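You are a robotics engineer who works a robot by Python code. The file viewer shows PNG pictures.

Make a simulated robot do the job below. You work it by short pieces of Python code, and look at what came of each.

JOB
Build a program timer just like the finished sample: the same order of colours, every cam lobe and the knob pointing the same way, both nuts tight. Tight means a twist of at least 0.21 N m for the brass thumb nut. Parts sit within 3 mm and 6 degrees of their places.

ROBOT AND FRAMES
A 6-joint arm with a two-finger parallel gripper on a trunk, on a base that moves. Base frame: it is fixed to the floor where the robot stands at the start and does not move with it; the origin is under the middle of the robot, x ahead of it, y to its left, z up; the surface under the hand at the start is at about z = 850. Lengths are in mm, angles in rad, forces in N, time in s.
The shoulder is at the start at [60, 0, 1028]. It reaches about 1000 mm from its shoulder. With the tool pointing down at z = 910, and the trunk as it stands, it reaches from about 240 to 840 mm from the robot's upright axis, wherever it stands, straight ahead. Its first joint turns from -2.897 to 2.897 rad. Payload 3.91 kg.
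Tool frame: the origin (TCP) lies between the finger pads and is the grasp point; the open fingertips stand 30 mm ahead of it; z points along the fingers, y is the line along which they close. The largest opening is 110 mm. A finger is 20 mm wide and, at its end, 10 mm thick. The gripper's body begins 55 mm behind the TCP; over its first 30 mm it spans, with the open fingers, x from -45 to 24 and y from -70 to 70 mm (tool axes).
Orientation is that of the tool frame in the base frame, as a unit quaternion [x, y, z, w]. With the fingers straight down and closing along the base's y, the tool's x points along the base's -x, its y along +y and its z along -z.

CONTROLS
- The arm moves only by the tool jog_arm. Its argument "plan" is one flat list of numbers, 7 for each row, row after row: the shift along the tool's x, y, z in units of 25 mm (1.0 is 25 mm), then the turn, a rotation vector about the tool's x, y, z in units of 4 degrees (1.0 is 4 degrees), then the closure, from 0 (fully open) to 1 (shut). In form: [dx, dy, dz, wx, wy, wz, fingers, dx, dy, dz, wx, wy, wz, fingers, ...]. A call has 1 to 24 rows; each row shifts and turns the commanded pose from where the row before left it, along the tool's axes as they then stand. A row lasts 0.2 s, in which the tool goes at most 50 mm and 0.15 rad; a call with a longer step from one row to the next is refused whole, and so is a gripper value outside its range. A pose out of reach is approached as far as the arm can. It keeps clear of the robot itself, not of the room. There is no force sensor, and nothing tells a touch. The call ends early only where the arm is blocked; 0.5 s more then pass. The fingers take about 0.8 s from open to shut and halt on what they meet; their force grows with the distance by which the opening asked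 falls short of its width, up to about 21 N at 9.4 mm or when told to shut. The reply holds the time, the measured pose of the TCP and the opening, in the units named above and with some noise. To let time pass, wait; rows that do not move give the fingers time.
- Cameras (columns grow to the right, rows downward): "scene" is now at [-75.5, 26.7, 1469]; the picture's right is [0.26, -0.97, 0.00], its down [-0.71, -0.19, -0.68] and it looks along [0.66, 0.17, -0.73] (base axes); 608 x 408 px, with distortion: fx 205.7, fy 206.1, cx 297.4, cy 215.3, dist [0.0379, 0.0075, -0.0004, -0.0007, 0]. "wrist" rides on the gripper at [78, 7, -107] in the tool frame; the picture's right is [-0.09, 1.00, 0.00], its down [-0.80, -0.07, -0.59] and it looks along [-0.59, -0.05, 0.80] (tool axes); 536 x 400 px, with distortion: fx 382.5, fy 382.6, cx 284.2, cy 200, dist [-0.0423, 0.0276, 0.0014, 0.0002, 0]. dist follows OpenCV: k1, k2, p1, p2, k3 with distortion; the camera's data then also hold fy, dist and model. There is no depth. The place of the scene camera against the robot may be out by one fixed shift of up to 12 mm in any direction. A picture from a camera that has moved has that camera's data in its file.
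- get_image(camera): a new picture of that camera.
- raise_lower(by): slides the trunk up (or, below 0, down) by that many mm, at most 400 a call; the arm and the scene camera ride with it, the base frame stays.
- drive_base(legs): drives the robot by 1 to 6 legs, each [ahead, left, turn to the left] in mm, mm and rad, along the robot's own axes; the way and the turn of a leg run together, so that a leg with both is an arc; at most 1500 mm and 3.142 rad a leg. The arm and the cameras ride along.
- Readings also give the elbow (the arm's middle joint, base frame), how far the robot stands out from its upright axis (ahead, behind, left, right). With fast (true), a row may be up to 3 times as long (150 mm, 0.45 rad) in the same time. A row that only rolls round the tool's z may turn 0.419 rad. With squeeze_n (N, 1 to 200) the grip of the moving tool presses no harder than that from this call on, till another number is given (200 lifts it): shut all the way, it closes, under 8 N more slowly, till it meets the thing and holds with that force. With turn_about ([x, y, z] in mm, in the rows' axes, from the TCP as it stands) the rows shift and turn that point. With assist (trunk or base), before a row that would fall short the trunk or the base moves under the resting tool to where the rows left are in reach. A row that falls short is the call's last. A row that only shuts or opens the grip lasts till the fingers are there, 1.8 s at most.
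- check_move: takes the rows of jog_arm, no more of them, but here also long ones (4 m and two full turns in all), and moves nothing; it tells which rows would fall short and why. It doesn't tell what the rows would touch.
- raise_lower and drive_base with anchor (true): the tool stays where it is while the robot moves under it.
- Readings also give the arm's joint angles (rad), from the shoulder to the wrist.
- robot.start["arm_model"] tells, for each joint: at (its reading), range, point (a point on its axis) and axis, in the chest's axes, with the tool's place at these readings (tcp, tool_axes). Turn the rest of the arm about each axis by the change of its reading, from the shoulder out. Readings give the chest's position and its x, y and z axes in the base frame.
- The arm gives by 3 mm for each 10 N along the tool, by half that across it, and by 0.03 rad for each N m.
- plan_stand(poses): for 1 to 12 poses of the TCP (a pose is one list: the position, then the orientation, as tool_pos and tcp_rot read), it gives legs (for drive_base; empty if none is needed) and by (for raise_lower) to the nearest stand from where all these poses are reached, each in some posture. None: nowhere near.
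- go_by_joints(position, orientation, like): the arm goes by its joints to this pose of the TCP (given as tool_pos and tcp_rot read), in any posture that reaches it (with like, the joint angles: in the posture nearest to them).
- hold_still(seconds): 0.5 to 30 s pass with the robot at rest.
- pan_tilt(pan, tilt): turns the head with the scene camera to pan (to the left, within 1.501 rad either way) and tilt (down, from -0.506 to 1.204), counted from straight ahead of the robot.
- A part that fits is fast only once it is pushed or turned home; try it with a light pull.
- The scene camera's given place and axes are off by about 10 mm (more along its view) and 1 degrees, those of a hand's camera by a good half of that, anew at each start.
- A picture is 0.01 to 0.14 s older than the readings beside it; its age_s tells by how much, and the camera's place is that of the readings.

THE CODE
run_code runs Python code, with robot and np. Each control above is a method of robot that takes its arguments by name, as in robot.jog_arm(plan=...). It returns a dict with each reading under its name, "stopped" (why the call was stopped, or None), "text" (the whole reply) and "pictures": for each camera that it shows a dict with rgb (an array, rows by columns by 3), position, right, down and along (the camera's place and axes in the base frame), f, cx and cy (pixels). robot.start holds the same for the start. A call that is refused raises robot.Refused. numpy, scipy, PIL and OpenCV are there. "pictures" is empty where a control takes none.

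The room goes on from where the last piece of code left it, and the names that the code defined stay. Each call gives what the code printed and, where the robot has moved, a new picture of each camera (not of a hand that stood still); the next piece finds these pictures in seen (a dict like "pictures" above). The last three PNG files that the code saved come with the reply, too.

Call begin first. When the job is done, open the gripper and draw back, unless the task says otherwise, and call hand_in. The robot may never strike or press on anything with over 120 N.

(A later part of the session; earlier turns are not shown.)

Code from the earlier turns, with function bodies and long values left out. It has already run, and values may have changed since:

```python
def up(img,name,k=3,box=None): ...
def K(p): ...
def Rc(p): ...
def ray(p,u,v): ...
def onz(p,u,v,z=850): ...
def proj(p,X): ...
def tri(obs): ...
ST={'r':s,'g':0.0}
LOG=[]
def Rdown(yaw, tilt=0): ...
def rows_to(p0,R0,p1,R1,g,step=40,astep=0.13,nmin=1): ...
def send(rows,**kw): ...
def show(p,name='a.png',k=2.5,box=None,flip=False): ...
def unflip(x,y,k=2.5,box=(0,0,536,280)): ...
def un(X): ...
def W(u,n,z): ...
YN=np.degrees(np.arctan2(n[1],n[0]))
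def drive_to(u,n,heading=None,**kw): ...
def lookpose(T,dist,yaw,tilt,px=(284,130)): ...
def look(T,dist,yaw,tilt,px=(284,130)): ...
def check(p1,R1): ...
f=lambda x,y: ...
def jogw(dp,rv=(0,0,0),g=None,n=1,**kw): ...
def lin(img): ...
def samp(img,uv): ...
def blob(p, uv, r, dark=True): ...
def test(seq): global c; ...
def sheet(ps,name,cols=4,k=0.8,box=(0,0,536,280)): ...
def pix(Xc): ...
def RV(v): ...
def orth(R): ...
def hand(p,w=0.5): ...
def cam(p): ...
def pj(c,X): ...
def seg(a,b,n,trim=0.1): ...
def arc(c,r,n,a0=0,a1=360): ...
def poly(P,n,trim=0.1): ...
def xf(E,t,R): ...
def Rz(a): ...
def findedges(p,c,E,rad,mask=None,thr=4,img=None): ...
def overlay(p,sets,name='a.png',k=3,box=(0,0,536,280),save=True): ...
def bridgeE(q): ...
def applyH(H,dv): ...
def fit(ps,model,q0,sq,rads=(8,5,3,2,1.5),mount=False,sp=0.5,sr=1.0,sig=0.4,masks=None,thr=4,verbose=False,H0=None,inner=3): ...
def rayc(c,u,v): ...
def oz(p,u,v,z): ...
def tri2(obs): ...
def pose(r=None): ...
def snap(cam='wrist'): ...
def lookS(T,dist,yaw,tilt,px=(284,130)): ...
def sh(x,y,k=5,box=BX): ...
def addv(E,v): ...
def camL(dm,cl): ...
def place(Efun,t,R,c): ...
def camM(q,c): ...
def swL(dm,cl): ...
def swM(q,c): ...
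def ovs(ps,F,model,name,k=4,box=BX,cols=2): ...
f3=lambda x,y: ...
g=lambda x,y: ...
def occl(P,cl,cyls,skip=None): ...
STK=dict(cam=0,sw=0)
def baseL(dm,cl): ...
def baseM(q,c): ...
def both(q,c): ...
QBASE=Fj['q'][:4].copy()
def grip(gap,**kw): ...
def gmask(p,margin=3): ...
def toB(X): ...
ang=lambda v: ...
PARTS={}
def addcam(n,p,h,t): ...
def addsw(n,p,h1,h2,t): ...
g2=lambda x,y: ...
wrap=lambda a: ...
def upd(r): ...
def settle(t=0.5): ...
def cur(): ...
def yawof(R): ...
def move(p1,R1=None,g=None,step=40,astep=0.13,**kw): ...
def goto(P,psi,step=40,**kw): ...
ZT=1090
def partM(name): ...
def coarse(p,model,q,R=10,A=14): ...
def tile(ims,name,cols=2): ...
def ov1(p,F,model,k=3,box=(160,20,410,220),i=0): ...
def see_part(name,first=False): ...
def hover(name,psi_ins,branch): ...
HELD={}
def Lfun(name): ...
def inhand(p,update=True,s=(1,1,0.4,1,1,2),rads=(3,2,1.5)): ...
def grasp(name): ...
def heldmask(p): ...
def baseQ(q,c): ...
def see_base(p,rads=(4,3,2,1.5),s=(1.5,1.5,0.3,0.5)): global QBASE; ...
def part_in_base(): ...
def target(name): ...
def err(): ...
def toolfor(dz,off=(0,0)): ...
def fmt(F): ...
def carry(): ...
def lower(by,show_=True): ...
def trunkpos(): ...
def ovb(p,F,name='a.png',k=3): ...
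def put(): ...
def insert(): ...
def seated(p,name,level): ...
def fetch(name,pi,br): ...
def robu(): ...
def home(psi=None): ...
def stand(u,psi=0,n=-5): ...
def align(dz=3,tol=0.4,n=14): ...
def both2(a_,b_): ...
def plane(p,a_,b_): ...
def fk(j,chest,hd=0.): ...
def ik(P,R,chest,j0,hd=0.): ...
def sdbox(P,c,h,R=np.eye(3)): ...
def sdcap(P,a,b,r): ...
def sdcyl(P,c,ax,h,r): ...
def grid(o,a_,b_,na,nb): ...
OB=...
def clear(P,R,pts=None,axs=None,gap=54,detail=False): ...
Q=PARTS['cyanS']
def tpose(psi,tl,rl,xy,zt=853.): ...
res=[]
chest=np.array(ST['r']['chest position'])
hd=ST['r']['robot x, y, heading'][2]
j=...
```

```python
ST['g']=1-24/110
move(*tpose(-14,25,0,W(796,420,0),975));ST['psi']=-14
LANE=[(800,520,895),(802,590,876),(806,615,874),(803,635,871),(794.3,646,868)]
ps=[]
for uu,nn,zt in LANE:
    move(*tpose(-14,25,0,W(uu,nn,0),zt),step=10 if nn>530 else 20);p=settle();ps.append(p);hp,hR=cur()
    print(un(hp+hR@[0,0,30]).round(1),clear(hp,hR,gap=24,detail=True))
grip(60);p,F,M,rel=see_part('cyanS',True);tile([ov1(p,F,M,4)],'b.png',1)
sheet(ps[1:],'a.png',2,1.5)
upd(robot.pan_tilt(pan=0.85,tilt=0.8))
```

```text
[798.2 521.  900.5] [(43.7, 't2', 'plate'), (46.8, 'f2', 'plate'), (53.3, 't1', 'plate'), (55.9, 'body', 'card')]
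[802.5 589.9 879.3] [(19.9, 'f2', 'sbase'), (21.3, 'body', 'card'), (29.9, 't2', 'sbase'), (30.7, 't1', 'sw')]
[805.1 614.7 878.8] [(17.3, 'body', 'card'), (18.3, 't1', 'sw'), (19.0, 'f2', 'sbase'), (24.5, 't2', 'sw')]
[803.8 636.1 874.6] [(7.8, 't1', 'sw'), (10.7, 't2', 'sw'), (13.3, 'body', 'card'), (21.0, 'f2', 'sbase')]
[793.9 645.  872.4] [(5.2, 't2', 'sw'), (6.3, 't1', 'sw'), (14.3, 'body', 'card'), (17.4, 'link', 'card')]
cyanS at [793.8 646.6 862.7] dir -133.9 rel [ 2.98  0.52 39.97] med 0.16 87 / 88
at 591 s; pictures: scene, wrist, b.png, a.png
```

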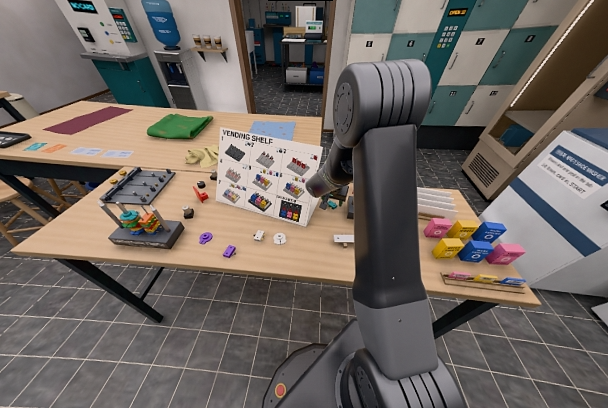

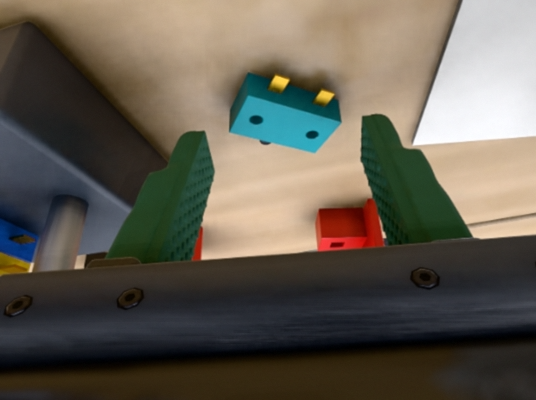

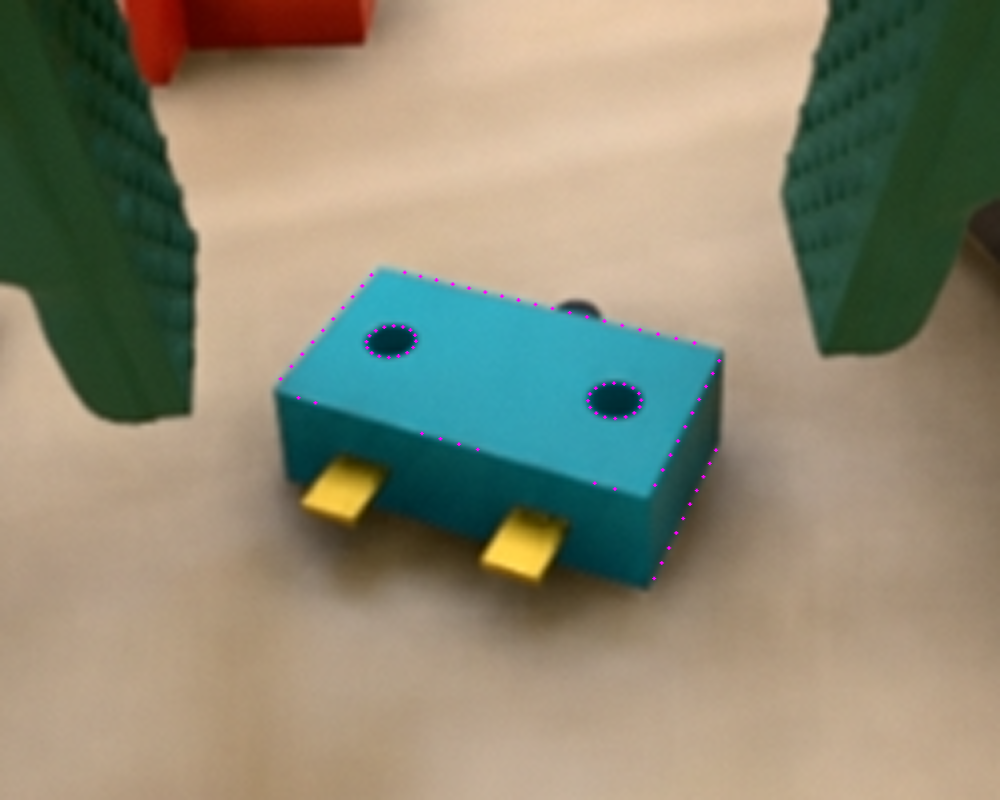

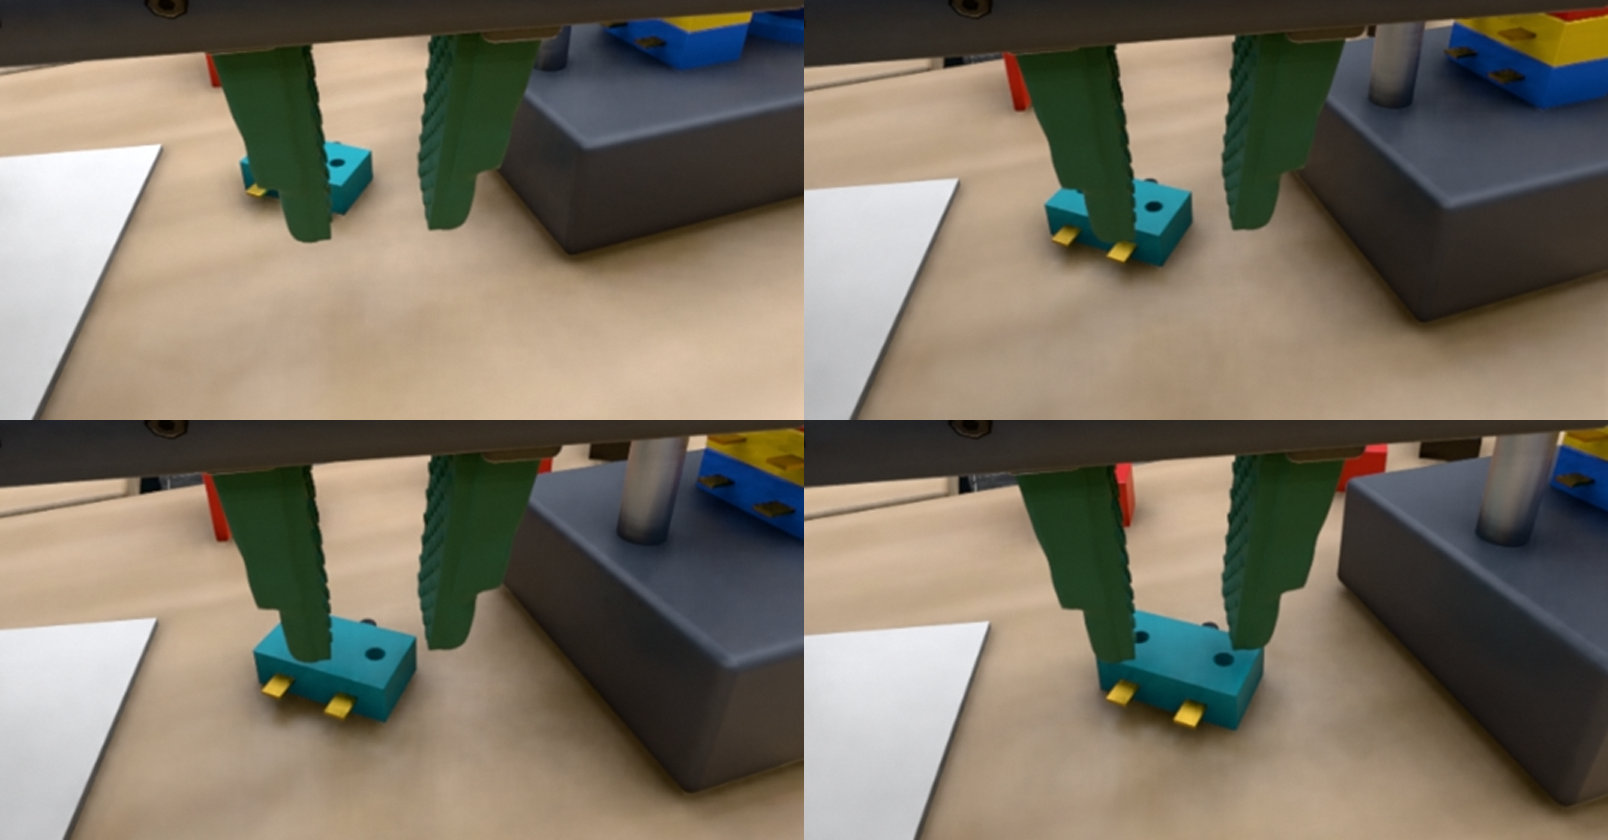

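```python
OB.pop('sw');OBP=np.vstack(list(OB.values()));OBN=np.concatenate([[k]*len(v) for k,v in OB.items()])
Q=PARTS['cyanS'];dd=Rz(YN-14)[:,0]
move(*tpose(-14,25,0,Q[:3]+2.5*dd,852.5),step=6);p,F,M,rel=see_part('cyanS');hp,hR=cur();print(un(hp+hR@[0,0,30]))
HELD.clear();HELD.update(name='cyanS',t=rel.copy(),R=hR.T@Rz(PARTS['cyanS'][3]))
grip(30,squeeze_n=14);p=settle();print(p['gap']);G=inhand(p,s=(2,2,1,3,3,8),rads=(8,6,4,3,2));print(G['d'],fmt(G));ims=[ov1(p,G,G['M'])]
hp,hR=cur();move(hp+[0,0,12],step=5);p=settle();G=inhand(p,s=(2,2,1,8,8,8),rads=(8,6,4,3,2));print(p['gap'],G['d'],fmt(G));ims.append(ov1(p,G,G['M']));tile(ims,'a.png')
for nn in(640,630,620,610,600,590,575,560):
    out=[]
    for uu in(790,794,798,802,806,810):
        for zt in(860,866,872,878,884):
            P,R=tpose(-14,25,0,W(uu,nn,0),zt);out.append((round(float(clear(P,R,gap=48)),1),uu,zt))
    out.sort(reverse=True);print(nn,out[:4])
```

```text
cyanS at [794.1 646.4 863.1] dir -134.0 rel [-0.15 -0.21 24.79] med 0.14 86 / 88
[794.351 648.507 858.364]
47.2
[ 0.101  0.379 -0.111  0.118  0.068 -0.245] med 0.12 82/84
47.2 [-0.064  0.009  0.123 -0.049  0.055  0.028] med 0.12 82/84
640 [(15.3, 798, 860), (14.0, 794, 860), (13.2, 790, 860), (13.1, 798, 866)]
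630 [(12.0, 806, 884), (10.9, 802, 872), (10.8, 802, 878), (10.7, 802, 860)]
620 [(12.9, 802, 884), (12.3, 802, 878), (11.3, 806, 884), (10.3, 802, 872)]
610 [(14.1, 802, 884), (11.9, 798, 860), (11.7, 802, 878), (11.7, 798, 866)]
600 [(13.8, 798, 878), (13.7, 798, 884), (13.4, 802, 884), (12.8, 798, 872)]
590 [(16.3, 798, 884), (14.6, 802, 884), (14.2, 798, 878), (12.6, 794, 872)]
575 [(20.2, 798, 884), (17.1, 802, 884), (16.5, 794, 860), (16.4, 794, 872)]
560 [(24.3, 798, 884), (24.3, 798, 878), (24.2, 798, 860), (23.9, 798, 872)]
at 595 s; pictures: scene, wrist, a.png
```

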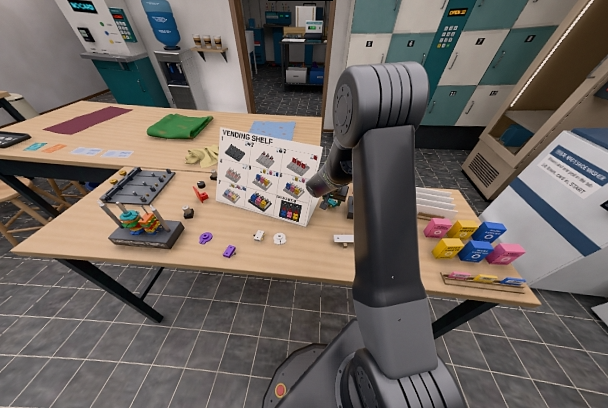

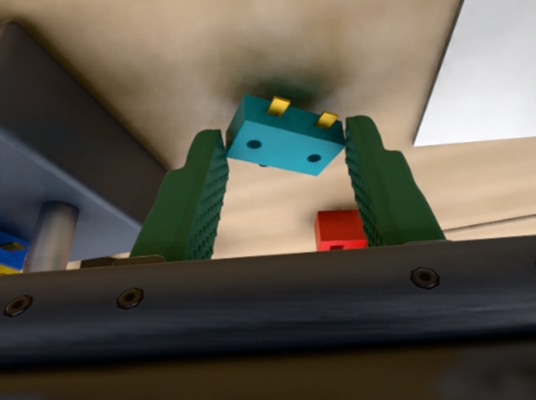

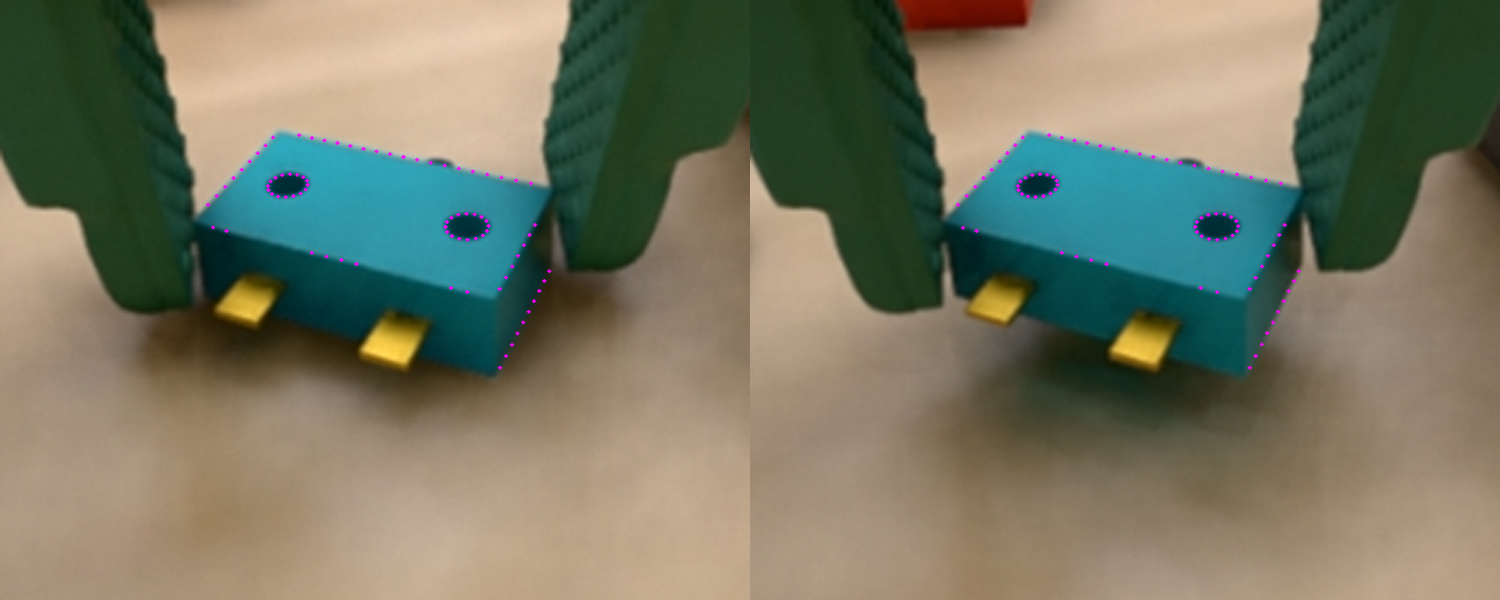

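```python
for uu,nn,zt in[(798,640,866),(802,630,872),(802,620,877),(801,608,882),(798,590,884),(797,540,890),(780,480,900),(735,410,890)]:
    move(*tpose(-14,25,0,W(uu,nn,0),zt),step=10 if nn>530 else 15);p=settle();hp,hR=cur()
    print(un(hp+hR@[0,0,30]).round(1),p['gap'],clear(hp,hR,gap=48,detail=True)[:2])
G=inhand(p,s=(1,1,.5,4,4,4));print(G['d'],fmt(G))
hp,hR=cur();top=hp+hR@HELD['t'];print(top,(hR@HELD['R'])[:,2])
move(hp+[0,0,867-top[2]],step=8);p=settle();hp,hR=cur();top=hp+hR@HELD['t']
move(hp+[0,0,863.2-top[2]],step=4);p=settle();hp,hR=cur();top=hp+hR@HELD['t'];print(top)
PARTS['cyanS']=np.r_[top,ang((hR@HELD['R'])[:,0])]
grip(60,squeeze_n=200);HELD.clear();p,F,M,rel=see_part('cyanS')
move(cur()[0]+[0,0,60],step=15);move(np.r_[PARTS['cyanS'][:2],1000],Rdown(YN-30));ST['psi']=-30
fetch('cyanS',90,-44)
```

```text
[797.4 639.6 870.3] 47.2 [(12.6, 'body', 'card'), (15.6, 'f2', 'sbase')]
[801.3 631.3 876.9] 47.2 [(10.4, 'body', 'card'), (11.8, 'f2', 'sbase')]
[802.  619.1 881.9] 47.2 [(12.1, 'f2', 'sbase'), (13.6, 'body', 'card')]
[801.1 608.7 884.9] 47.2 [(13.6, 'f2', 'sbase'), (14.3, 'body', 'card')]
[799.1 589.6 888.2] 47.2 [(16.7, 'f2', 'sbase'), (17.4, 'body', 'card')]
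[796.4 540.3 893.6] 47.2 [(37.5, 'body', 'card'), (39.8, 't2', 'sbase')]
[779.2 479.1 904.9] 47.2 [(30.6, 't2', 'plate'), (44.5, 'f2', 'plate')]
[736.8 411.2 894.9] 47.2 [(47.1, 't2', 'plate'), (58.4, 'f2', 'plate')]
[-0.048  0.011  0.056  0.047 -0.044 -0.115] med 0.12 83/84
[ 805.007 -247.622  899.61 ] [-0.     0.011  1.   ]
[ 802.889 -247.695  862.077]
cyanS at [734.  408.5 862.9] dir -134.2 rel [-0.85 -0.25 24.21] med 0.16 86 / 88
cyanS at [734.3 407.9 863. ] dir -133.8 rel [-0.57 -2.09 73.69] med 0.13 77 / 78
cyanS at [734.8 407.9 862.9] dir -134.0 rel [-0.53 -0.31 38.67] med 0.14 77 / 78
cyanS at [734.8 408.3 862.9] dir -134.0 rel [-0.58  1.45 18.99] med 0.14 74 / 78
cyanS at [735.  407.9 862.9] dir -134.0 rel [ 0.04 -0.24 19.57] med 0.15 76 / 78
gap 41.9
closed [ 0.345  0.163 19.618] [ 0.309  0.163  0.049 -0.01   0.058 -0.581] 0.17866610662170657 57 58
lifted 41.9 [ 0.314  0.153 19.677] [-0.031 -0.011  0.059 -0.019  0.029 -0.047] 0.20029608939591656 57 58
at 624 s; pictures: scene, wrist, b.png
```

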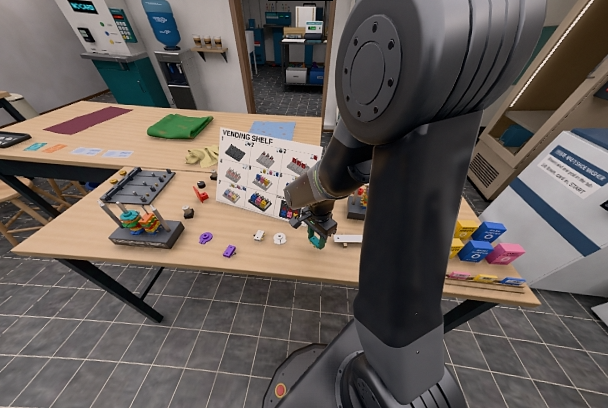

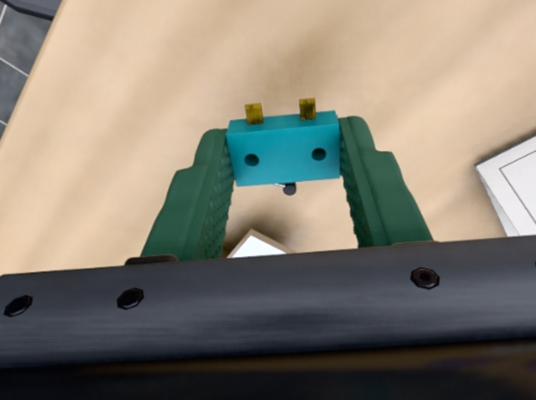

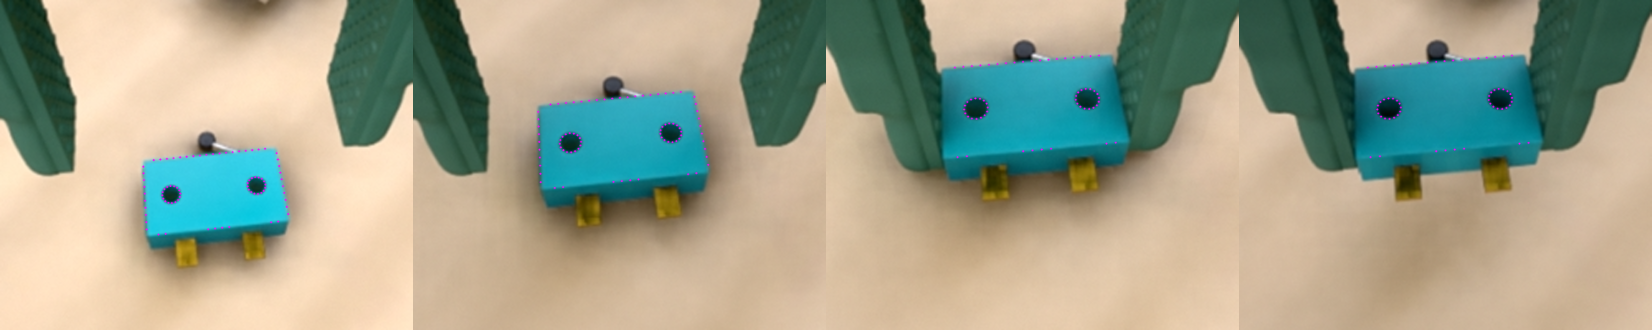

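```python
def align(dz=3,tol=0.4,n=14,ys=4):
    p=settle();G=inhand(p,s=(.7,.5,0.15,.3,.3,ys),rads=(7,5,3,2,1.5));F=see_base(p,rads=(8,5,3,2,1.5));e=err();print('inhand',G['d'].round(2),fmt(G),'base',fmt(F),'err',e.round(2))
    assert F['inl']>0.7*F['n'] and F['n']>30 and G['inl']>0.7*G['n']
    P,psi=toolfor(dz);goto(P,psi,step=10)
    for it in range(n):
        p=settle();G=inhand(p,s=(.3,.3,0.03,.05,.05,2));F=see_base(p);e=err();print(it,fmt(F),'err',e.round(2),'turn in hand',G['d'][5].round(2),fmt(G))
        if max(abs(e[:2]))<tol and abs(e[3])<0.7 and abs(e[2]-dz)<1.2: break
        jogw(Rz(QBASE[3])@(-(e[:3]-[0,0,dz])*[.7,.7,.5]),(0,0,-e[3]*(abs(e[3])>0.3)))
    return p,F,e
stand(300,40);upd(robot.pan_tilt(pan=1.0,tilt=0.85));put()
```

```text
None [210.7, -222.2, 0.021] [476.1, -11.4, 1090.2]
inhand [-0.11  0.01  0.01 -0.02  0.11 -0.03] med 0.15 54/58 base med 0.11 47/47 err [-2.3  -0.12 15.9  -0.14  0.41  0.06]
0 med 0.08 43/46 err [ 1.68 -0.23  3.46 -0.1  -0.12  0.03] turn in hand -0.01 med 0.19 51/58
1 med 0.09 41/44 err [ 0.39  0.24  2.82 -0.13 -0.21 -0.01] turn in hand -0.03 med 0.17 52/58
trunk -5.8187234792954285 [-438.0, 102.0] med 0.14 41/45 err [ 0.88  0.1  -2.59 -0.09 -0.15  0.02] slip [-0.06 -0.01  0.13 -0.42  0.39  0.25] med 0.18 54/58 [-1.375, 0.349, 0.0, 1.712, -0.005, 1.084, -0.944]
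trunk -14 [-424.0, 116.0] med 0.14 34/39 err [  0.39  -0.15 -16.8   -0.04  -0.17   0.01] slip [ 0.08 -0.02  0.01 -0.4   0.88  0.31] med 0.24 41/54 [-1.377, 0.346, 0.0, 1.709, -0.005, 1.091, -0.942]
trunk -23.19972347602886 [-401.0, 139.0] med 0.11 22/25 err [ -0.5   -0.47 -39.98  -0.07  -0.17  -0.03] slip [ 0.08 -0.05  0.02  0.19  0.78  0.11] med 0.22 43/50 [-1.377, 0.346, 0.0, 1.709, -0.005, 1.089, -0.942]
cyanS seat [55.63 -0.29 79.01] expected top 79 yaw err 0.1 med 0.30 64/72
cyanS seat [56.17 -0.41 78.65] expected top 79 yaw err -0.1 med 0.20 74/74
base [111.065 398.676 891.805] 0.19016958190472621
at 648 s; pictures: scene, wrist, a.png
```

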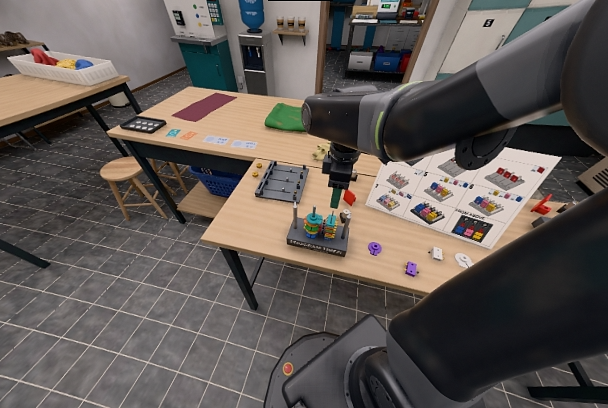

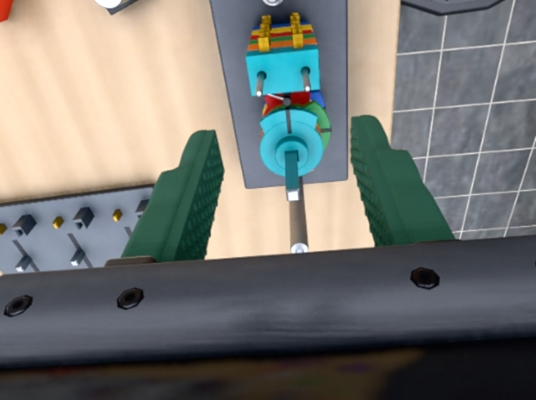

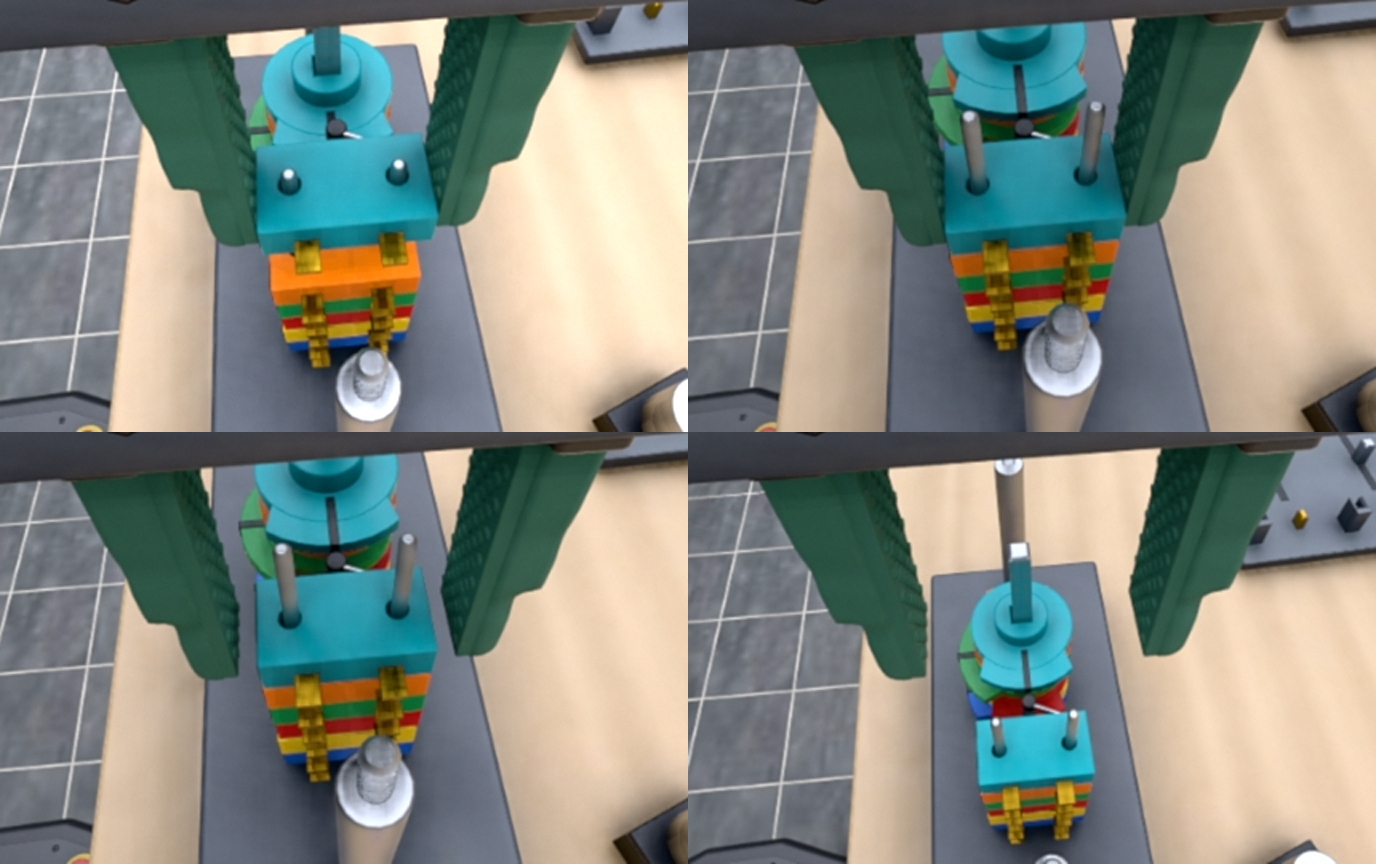

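```python
fetch('purpleC',0,-8);put()
```

```text
purpleC at [328.7 416.6 862.9] dir -98.4 rel [ 0.27 -1.45 71.37] med 0.08 94 / 94
purpleC at [329.2 417.2 863. ] dir -98.3 rel [ 0.68 -1.08 39.11] med 0.11 95 / 95
purpleC at [329.6 417.3 863.2] dir -98.3 rel [ 0.41  0.61 23.74] med 0.16 75 / 75
gap 21.4
closed [ 0.044  0.205 23.613] [-0.37   0.205 -0.124  0.034  0.239 -0.032] 0.19321165336375656 66 66
lifted 21.4 [ 0.156  0.218 23.561] [ 0.112  0.014 -0.052  0.058  0.169  0.012] 0.1706951043320712 66 66
inhand [ 0.02  0.   -0.02  0.05  0.04 -0.  ] med 0.16 66/66 base med 0.16 111/116 err [ 0.25  0.46 15.16 -0.28  0.28 -0.35]
0 med 0.18 114/120 err [-0.3  -0.48  4.16  0.25  0.25 -0.4 ] turn in hand 0.03 med 0.15 66/66
1 med 0.18 111/118 err [-0.09  0.07  3.18  0.22  0.24 -0.35] turn in hand -0.03 med 0.16 66/66
trunk -6.180491366768109 [-438.0, 102.0] med 0.19 110/116 err [-0.04  0.63 -2.63  0.22  0.23 -0.41] slip [ 0.03  0.01 -0.19  0.24 -0.23 -0.1 ] med 0.16 66/66 [-1.48, 0.374, 0.0, 1.602, 0.0, 1.162, 0.731]
trunk -14 [-424.0, 116.0] med 0.21 110/118 err [  0.49   0.11 -16.68   0.25   0.29  -0.35] slip [ 0.03 -0.12  0.02  0.02  0.09 -0.28] med 0.17 55/65 [-1.48, 0.368, 0.0, 1.6, 0.002, 1.168, 0.731]
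trunk -28.224222126099203 [-396.0, 144.0] med 0.22 100/108 err [ -0.27   0.18 -45.11   0.25   0.24  -0.39] slip [ 0.08  0.13 -0.03  0.65  0.23  0.31] med 0.12 50/51 [-1.482, 0.372, 0.0, 1.602, 0.0, 1.161, 0.733]
purpleC seat [-0.   -0.23 91.65] expected top 92 yaw err 0.3 med 0.21 51/59
purpleC seat [ 0.06  0.01 91.01] expected top 92 yaw err 0.1 med 0.13 78/86
base [112.339 398.994 891.542] 0.22241566139078373
at 675 s; pictures: scene, wrist, b.png, a.png
```

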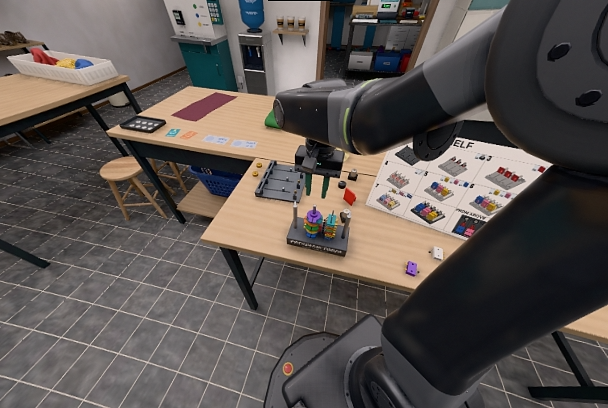

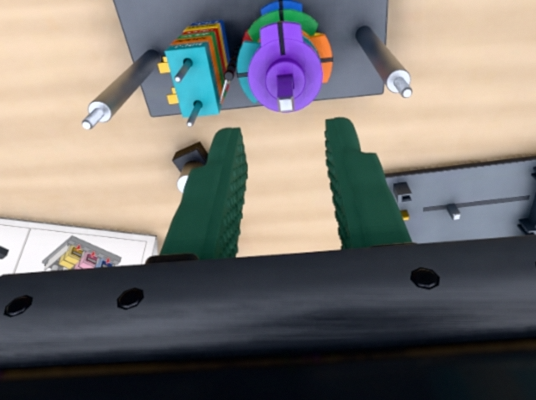

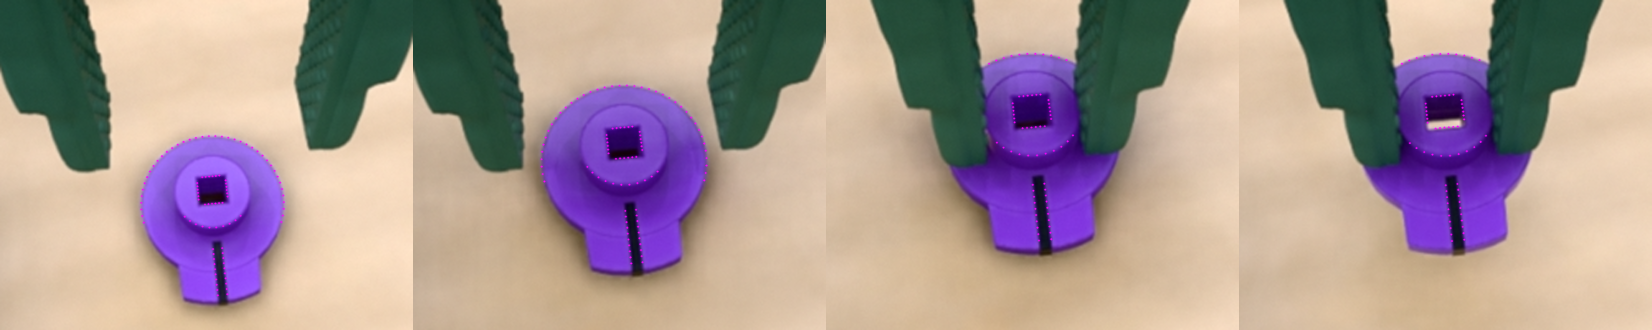

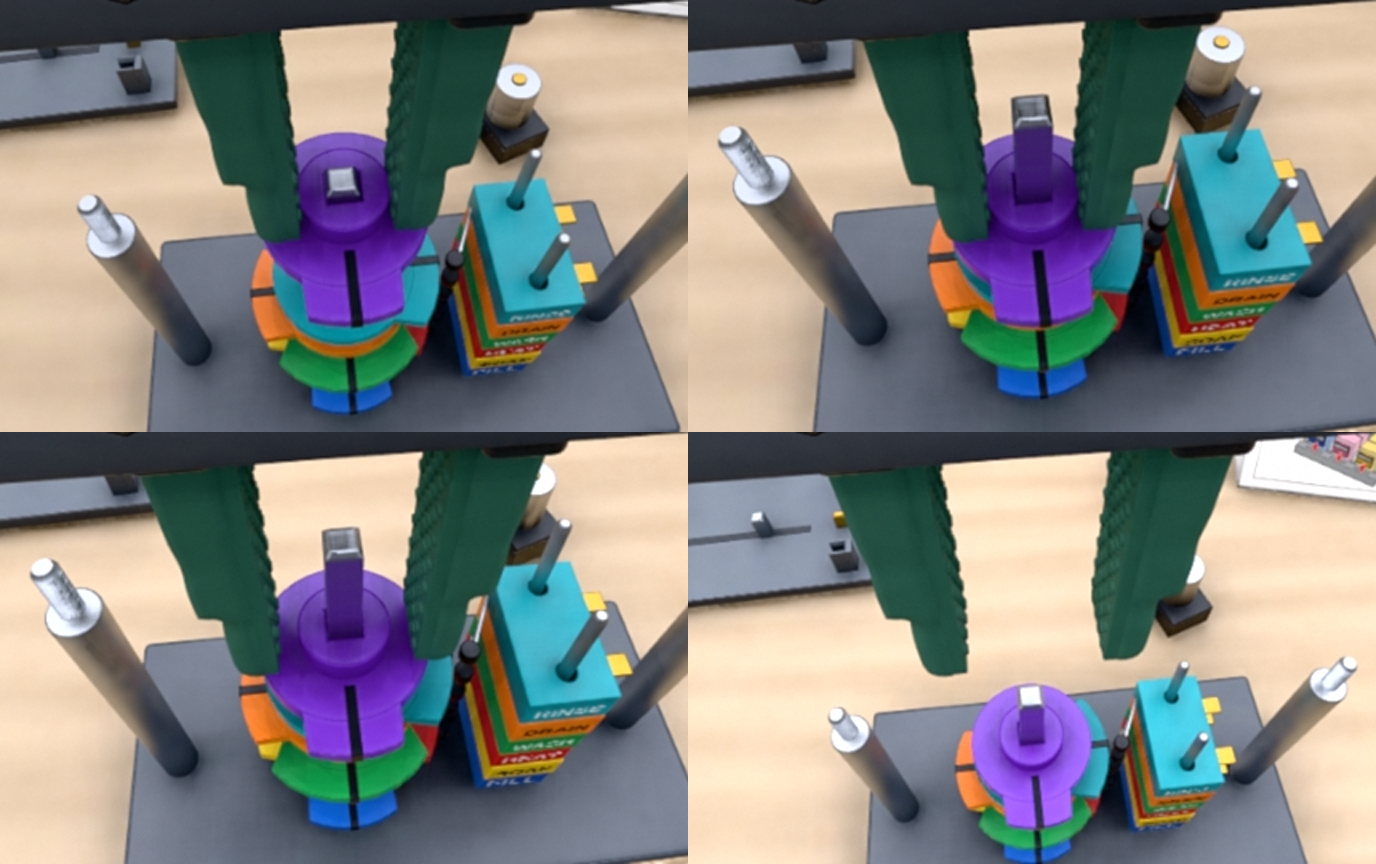

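```python
_baseL0=baseL
def baseL(dm,cl):
    E0=_baseL0(dm,cl);out=[E0]
    if not STK.get('bridge'):
        for x in(-60,104):
            w=cl[:2]-[x,0];D=np.linalg.norm(w)
            E=arc([x,0,dm[10]],dm[5],20);nn=(E[:,:2]-[x,0])@w/D/dm[5];out.append(addv(E,(nn>0.45)&(cl[2]>150)))
            E=arc([x,0,123.6],2.9,12);nn=(E[:,:2]-[x,0])@w/D/2.9;out.append(addv(E,(nn<-0.2)&(cl[2]>150)&(D>35)))
    return np.vstack(out)
goto(W(330,370,ZT),-40)
fetch('purpleS',90,-102)
carry();p,F,e=align(tol=0.45);ovb(p,F,k=2.5)
```

```text
purpleS at [438.6 363.6 863. ] dir 168.0 rel [-0.22 -1.11 72.73] med 0.08 77 / 78
purpleS at [438.1 364.1 863. ] dir 168.0 rel [-0.08  1.18 39.01] med 0.14 72 / 78
purpleS at [437.7 363.6 863. ] dir 168.0 rel [-0.78 -0.58 18.58] med 0.24 70 / 78
purpleS at [438.  362.4 863. ] dir 168.0 rel [ 0.57 -0.57 19.65] med 0.25 69 / 78
gap 41.3
closed [ 0.406  0.133 19.487] [-0.162  0.133 -0.16   0.003  0.259  0.148] 0.14552585939140766 56 58
lifted 41.3 [ 0.465  0.142 19.424] [ 0.059  0.009 -0.063  0.001  0.248  0.007] 0.12131247258737662 56 58
inhand [ 1.25  0.04  0.13 -0.03 -0.2  -0.33] med 0.48 44/55 base med 0.08 35/38 err [ 1.63 -0.56 13.13 -0.28  0.23  0.04]
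0 med 0.07 34/34 err [-0.17 -0.29  3.31 -0.26  0.21  0.07] turn in hand -0.02 med 0.46 44/57
at 698 s; pictures: scene, wrist, b.png, a.png
```

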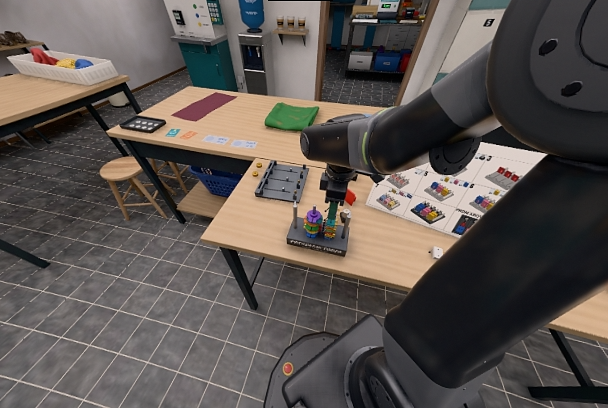

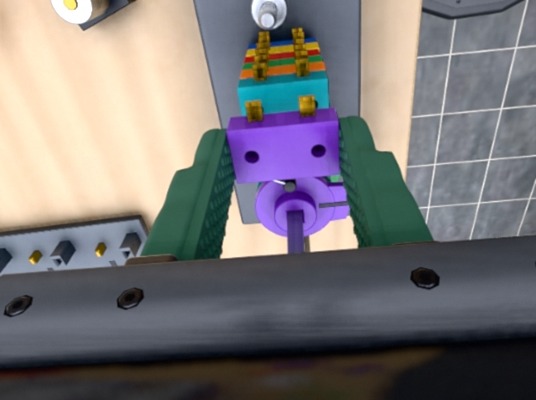

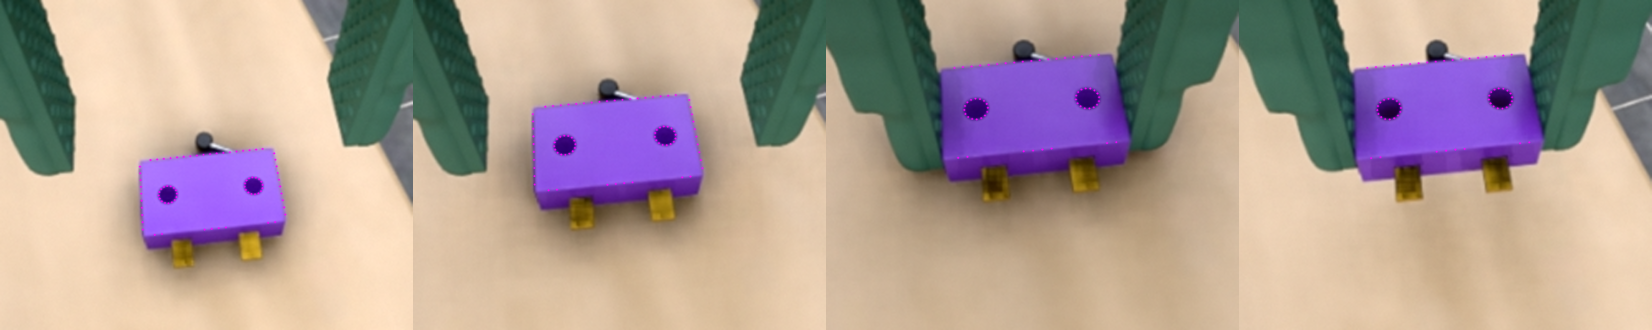

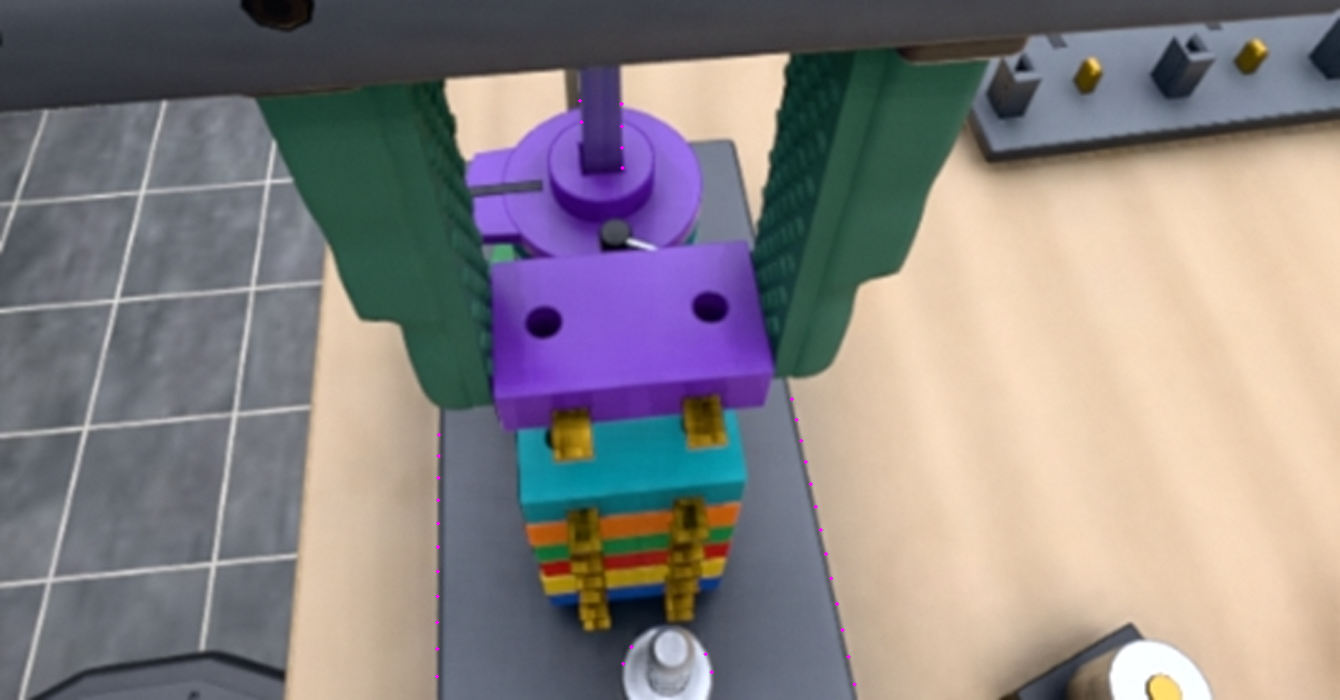

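```python
G=inhand(p,update=False,s=(3,1,3,3,10,3),rads=(4,3,2,1.5));print(G['t'],G['d'],G['sd'],fmt(G))
pl=[q for q in LOG if abs(q.get('gap',0)-41.3)<0.2][-3]
tile([ov1(p,G,G['M'],6,(210,80,360,200)),overlay(pl,[],k=6,box=(210,80,360,200),save=False)],'a.png');print(pl['id'],p['id'])
```

```text
[ 0.497  0.113 21.797] [-1.267 -0.062  2.235 -0.538 -0.099  0.355] [0.342 0.071 0.612 1.819 0.704 1.06 ] med 0.12 56/58
331 333
at 698 s; pictures: a.png
```

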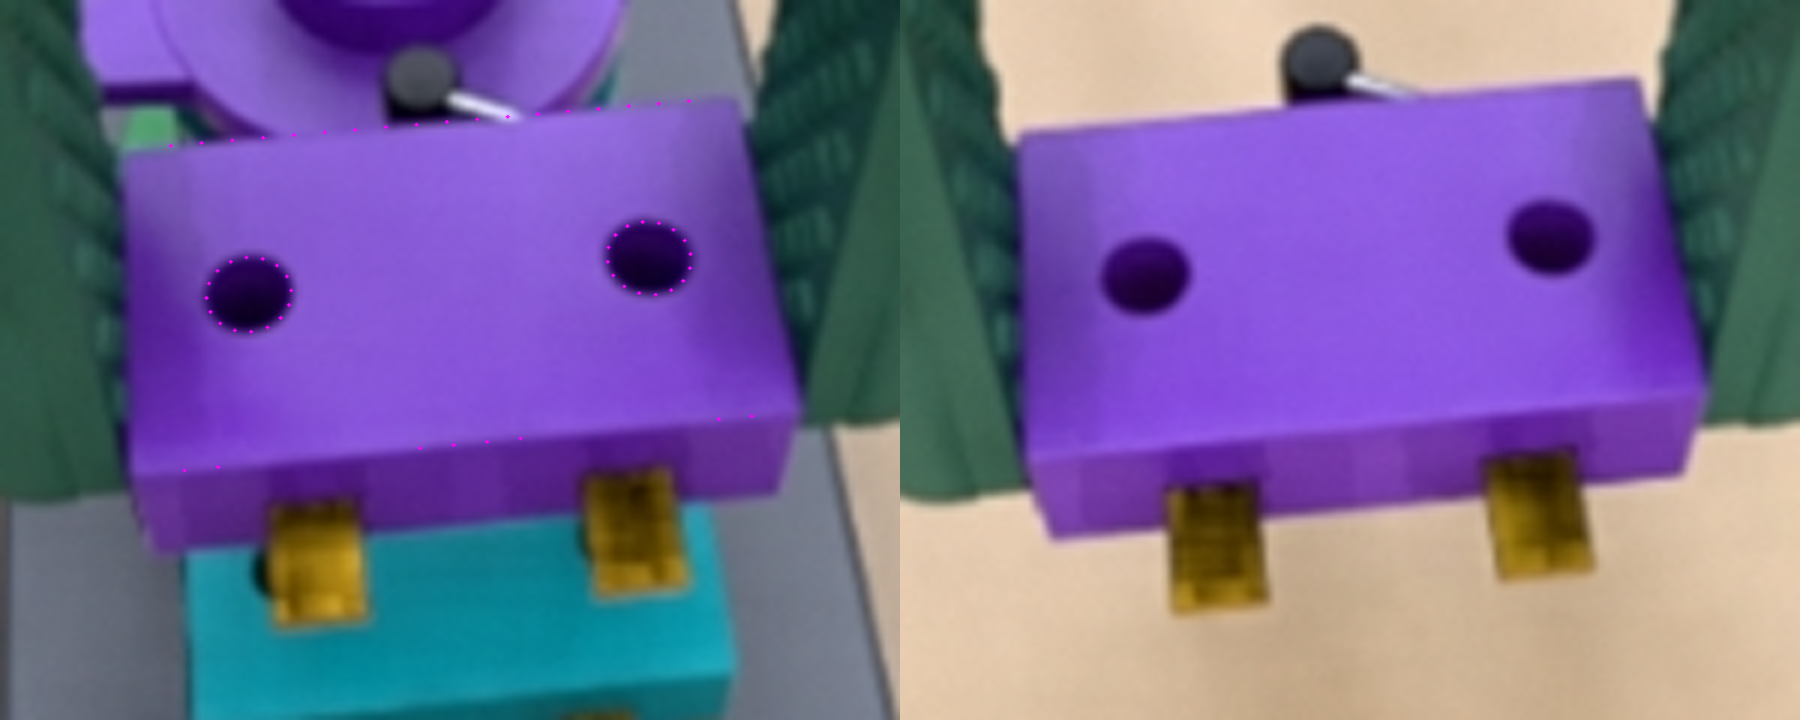

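```python
G=inhand(p,s=(3,1,3,.3,1,1),rads=(4,3,2,1.5));print(G['t'],fmt(G))
jogw([0,0,3])
p,F,e=align(tol=0.45);ims=insert();sheet(ims[-4:],'a.png',2,1.6,(70,0,500,270))
```

```text
[ 0.459  0.121 21.867] med 0.13 55/58
inhand [-0.   -0.    0.01 -0.01 -0.01  0.03] med 0.14 53/56 base med 0.10 34/36 err [-2.48 -0.81  3.72 -0.2   0.17  0.06]
0 med 0.05 34/36 err [-0.28 -0.39  3.32  0.31  0.58  0.25] turn in hand -0.0 med 0.15 54/58
trunk -6.3244897863765175 [-437.0, 103.0] med 0.10 35/39 err [ 0.02  0.01 -2.81  0.31  0.6   0.28] slip [-0.02 -0.    0.02 -0.24  0.17  0.13] med 0.12 56/58 [-1.372, 0.34, 0.0, 1.702, 0.007, 1.098, -0.956]
trunk -14 [-423.0, 117.0] med 0.09 37/45 err [  0.8   -0.13 -16.96   0.29   0.59   0.29] slip [ 0.03  0.    0.02 -0.51  0.37  0.23] med 0.15 48/58 [-1.37, 0.34, 0.0, 1.703, 0.007, 1.098, -0.956]
trunk -10.039427513462353 [-413.0, 127.0] med 0.17 30/42 err [  2.62   0.71 -26.71   0.37   0.55   0.25] slip [ 0.03  0.04 -0.03  0.42  0.49 -0.1 ] med 0.16 46/52 [-1.368, 0.344, 0.0, 1.703, 0.007, 1.093, -0.958]
purpleS seat [56.02  0.81 91.04] expected top 92 yaw err 0.6 med 0.50 33/50
purpleS seat [56.78  0.57 90.29] expected top 92 yaw err 0.2 med 0.19 67/73
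base [111.137 399.027 891.875] 0.26163407451062426
at 708 s; pictures: scene, wrist, a.png
```

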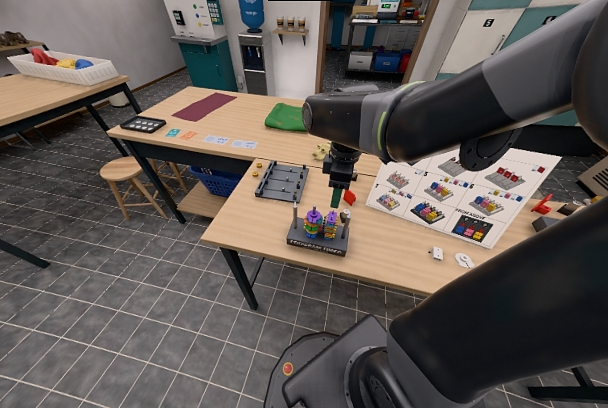

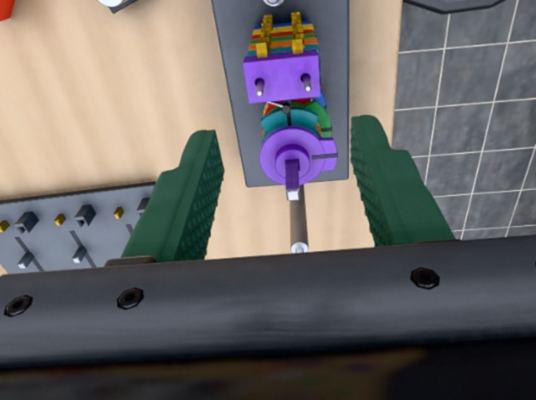

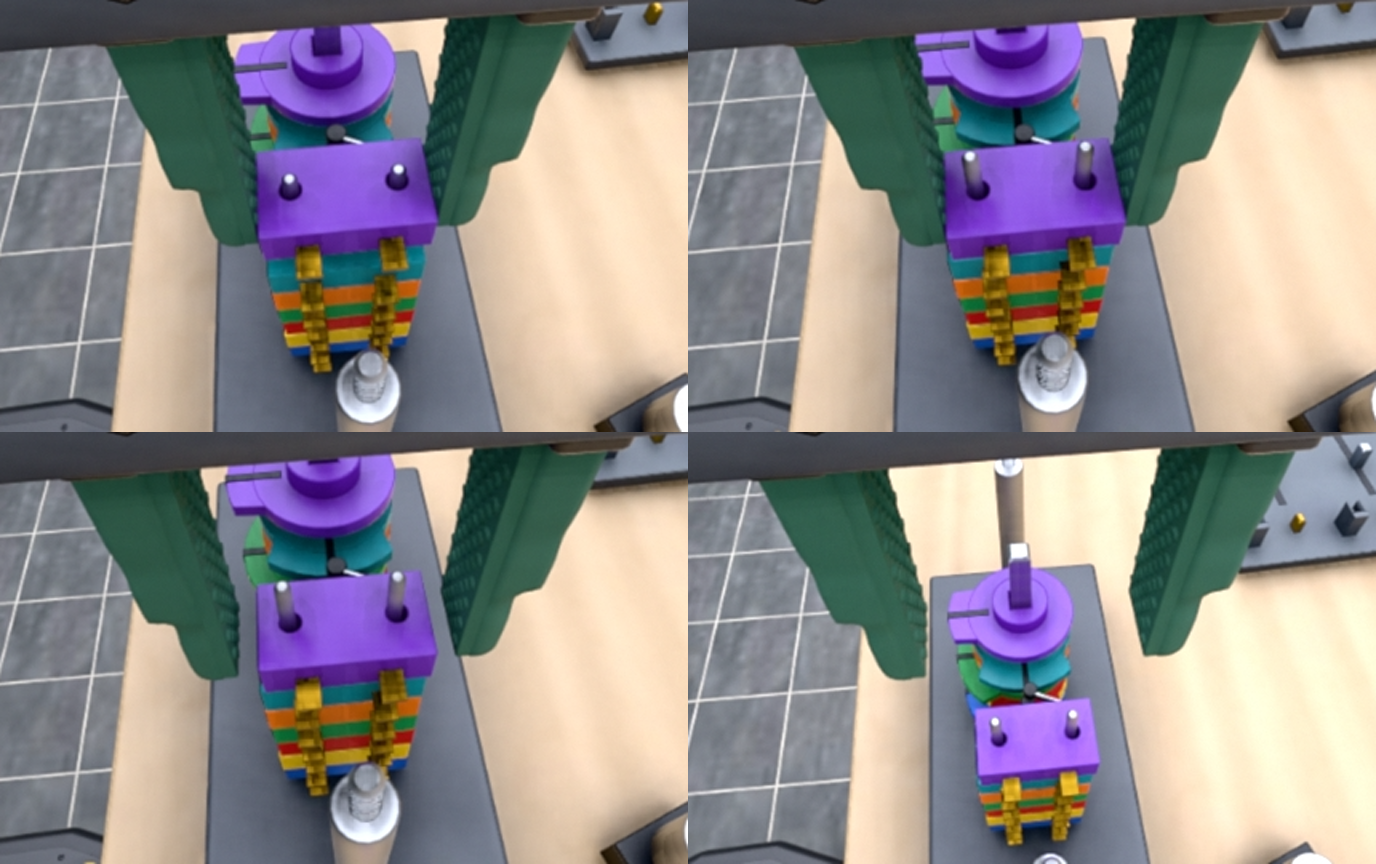

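```python
def recheck(p,ys=4):
    G=inhand(p,update=False,s=(.7,.5,0.15,.3,.3,ys),rads=(7,5,3,2,1.5))
    G2=inhand(p,update=False,s=(2,.7,2.5,.5,2,ys),rads=(7,5,3,2,1.5));print('tight',G['d'].round(2),fmt(G),'loose',G2['d'].round(2),fmt(G2))
    if np.abs(G['d'][:3]).max()>0.5 and G2['med']<G['med']: G=G2
    HELD['t']=G['t'].copy();HELD['R']=G['R'];return G
def align(dz=3,tol=0.4,n=14,ys=4):
    p=settle();G=recheck(p,ys);F=see_base(p,rads=(8,5,3,2,1.5));e=err();print('base',fmt(F),'err',e.round(2))
    assert F['inl']>0.7*F['n'] and F['n']>25 and G['inl']>0.7*G['n']
    P,psi=toolfor(dz);goto(P,psi,step=10)
    for it in range(n):
        p=settle();G=inhand(p,s=(.3,.3,0.03,.05,.05,2));F=see_base(p);e=err();print(it,fmt(F),'err',e.round(2),'turn in hand',G['d'][5].round(2),fmt(G))
        if max(abs(e[:2]))<tol and abs(e[3])<0.7 and abs(e[2]-dz)<1.2: break
        jogw(Rz(QBASE[3])@(-(e[:3]-[0,0,dz])*[.7,.7,.5]),(0,0,-e[3]*(abs(e[3])>0.3)))
    return p,F,e
ims=hover('whiteC',0,105);tile(ims,'a.png')
```

```text
whiteC at [600.4 444.6 863. ] dir -73.2 rel [ 1.67 -1.59 73.18] med 0.09 80 / 80
whiteC at [600.8 445.3 862.9] dir -73.3 rel [ 0.73  0.33 37.56] med 0.08 76 / 76
at 714 s; pictures: scene, wrist, a.png
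```

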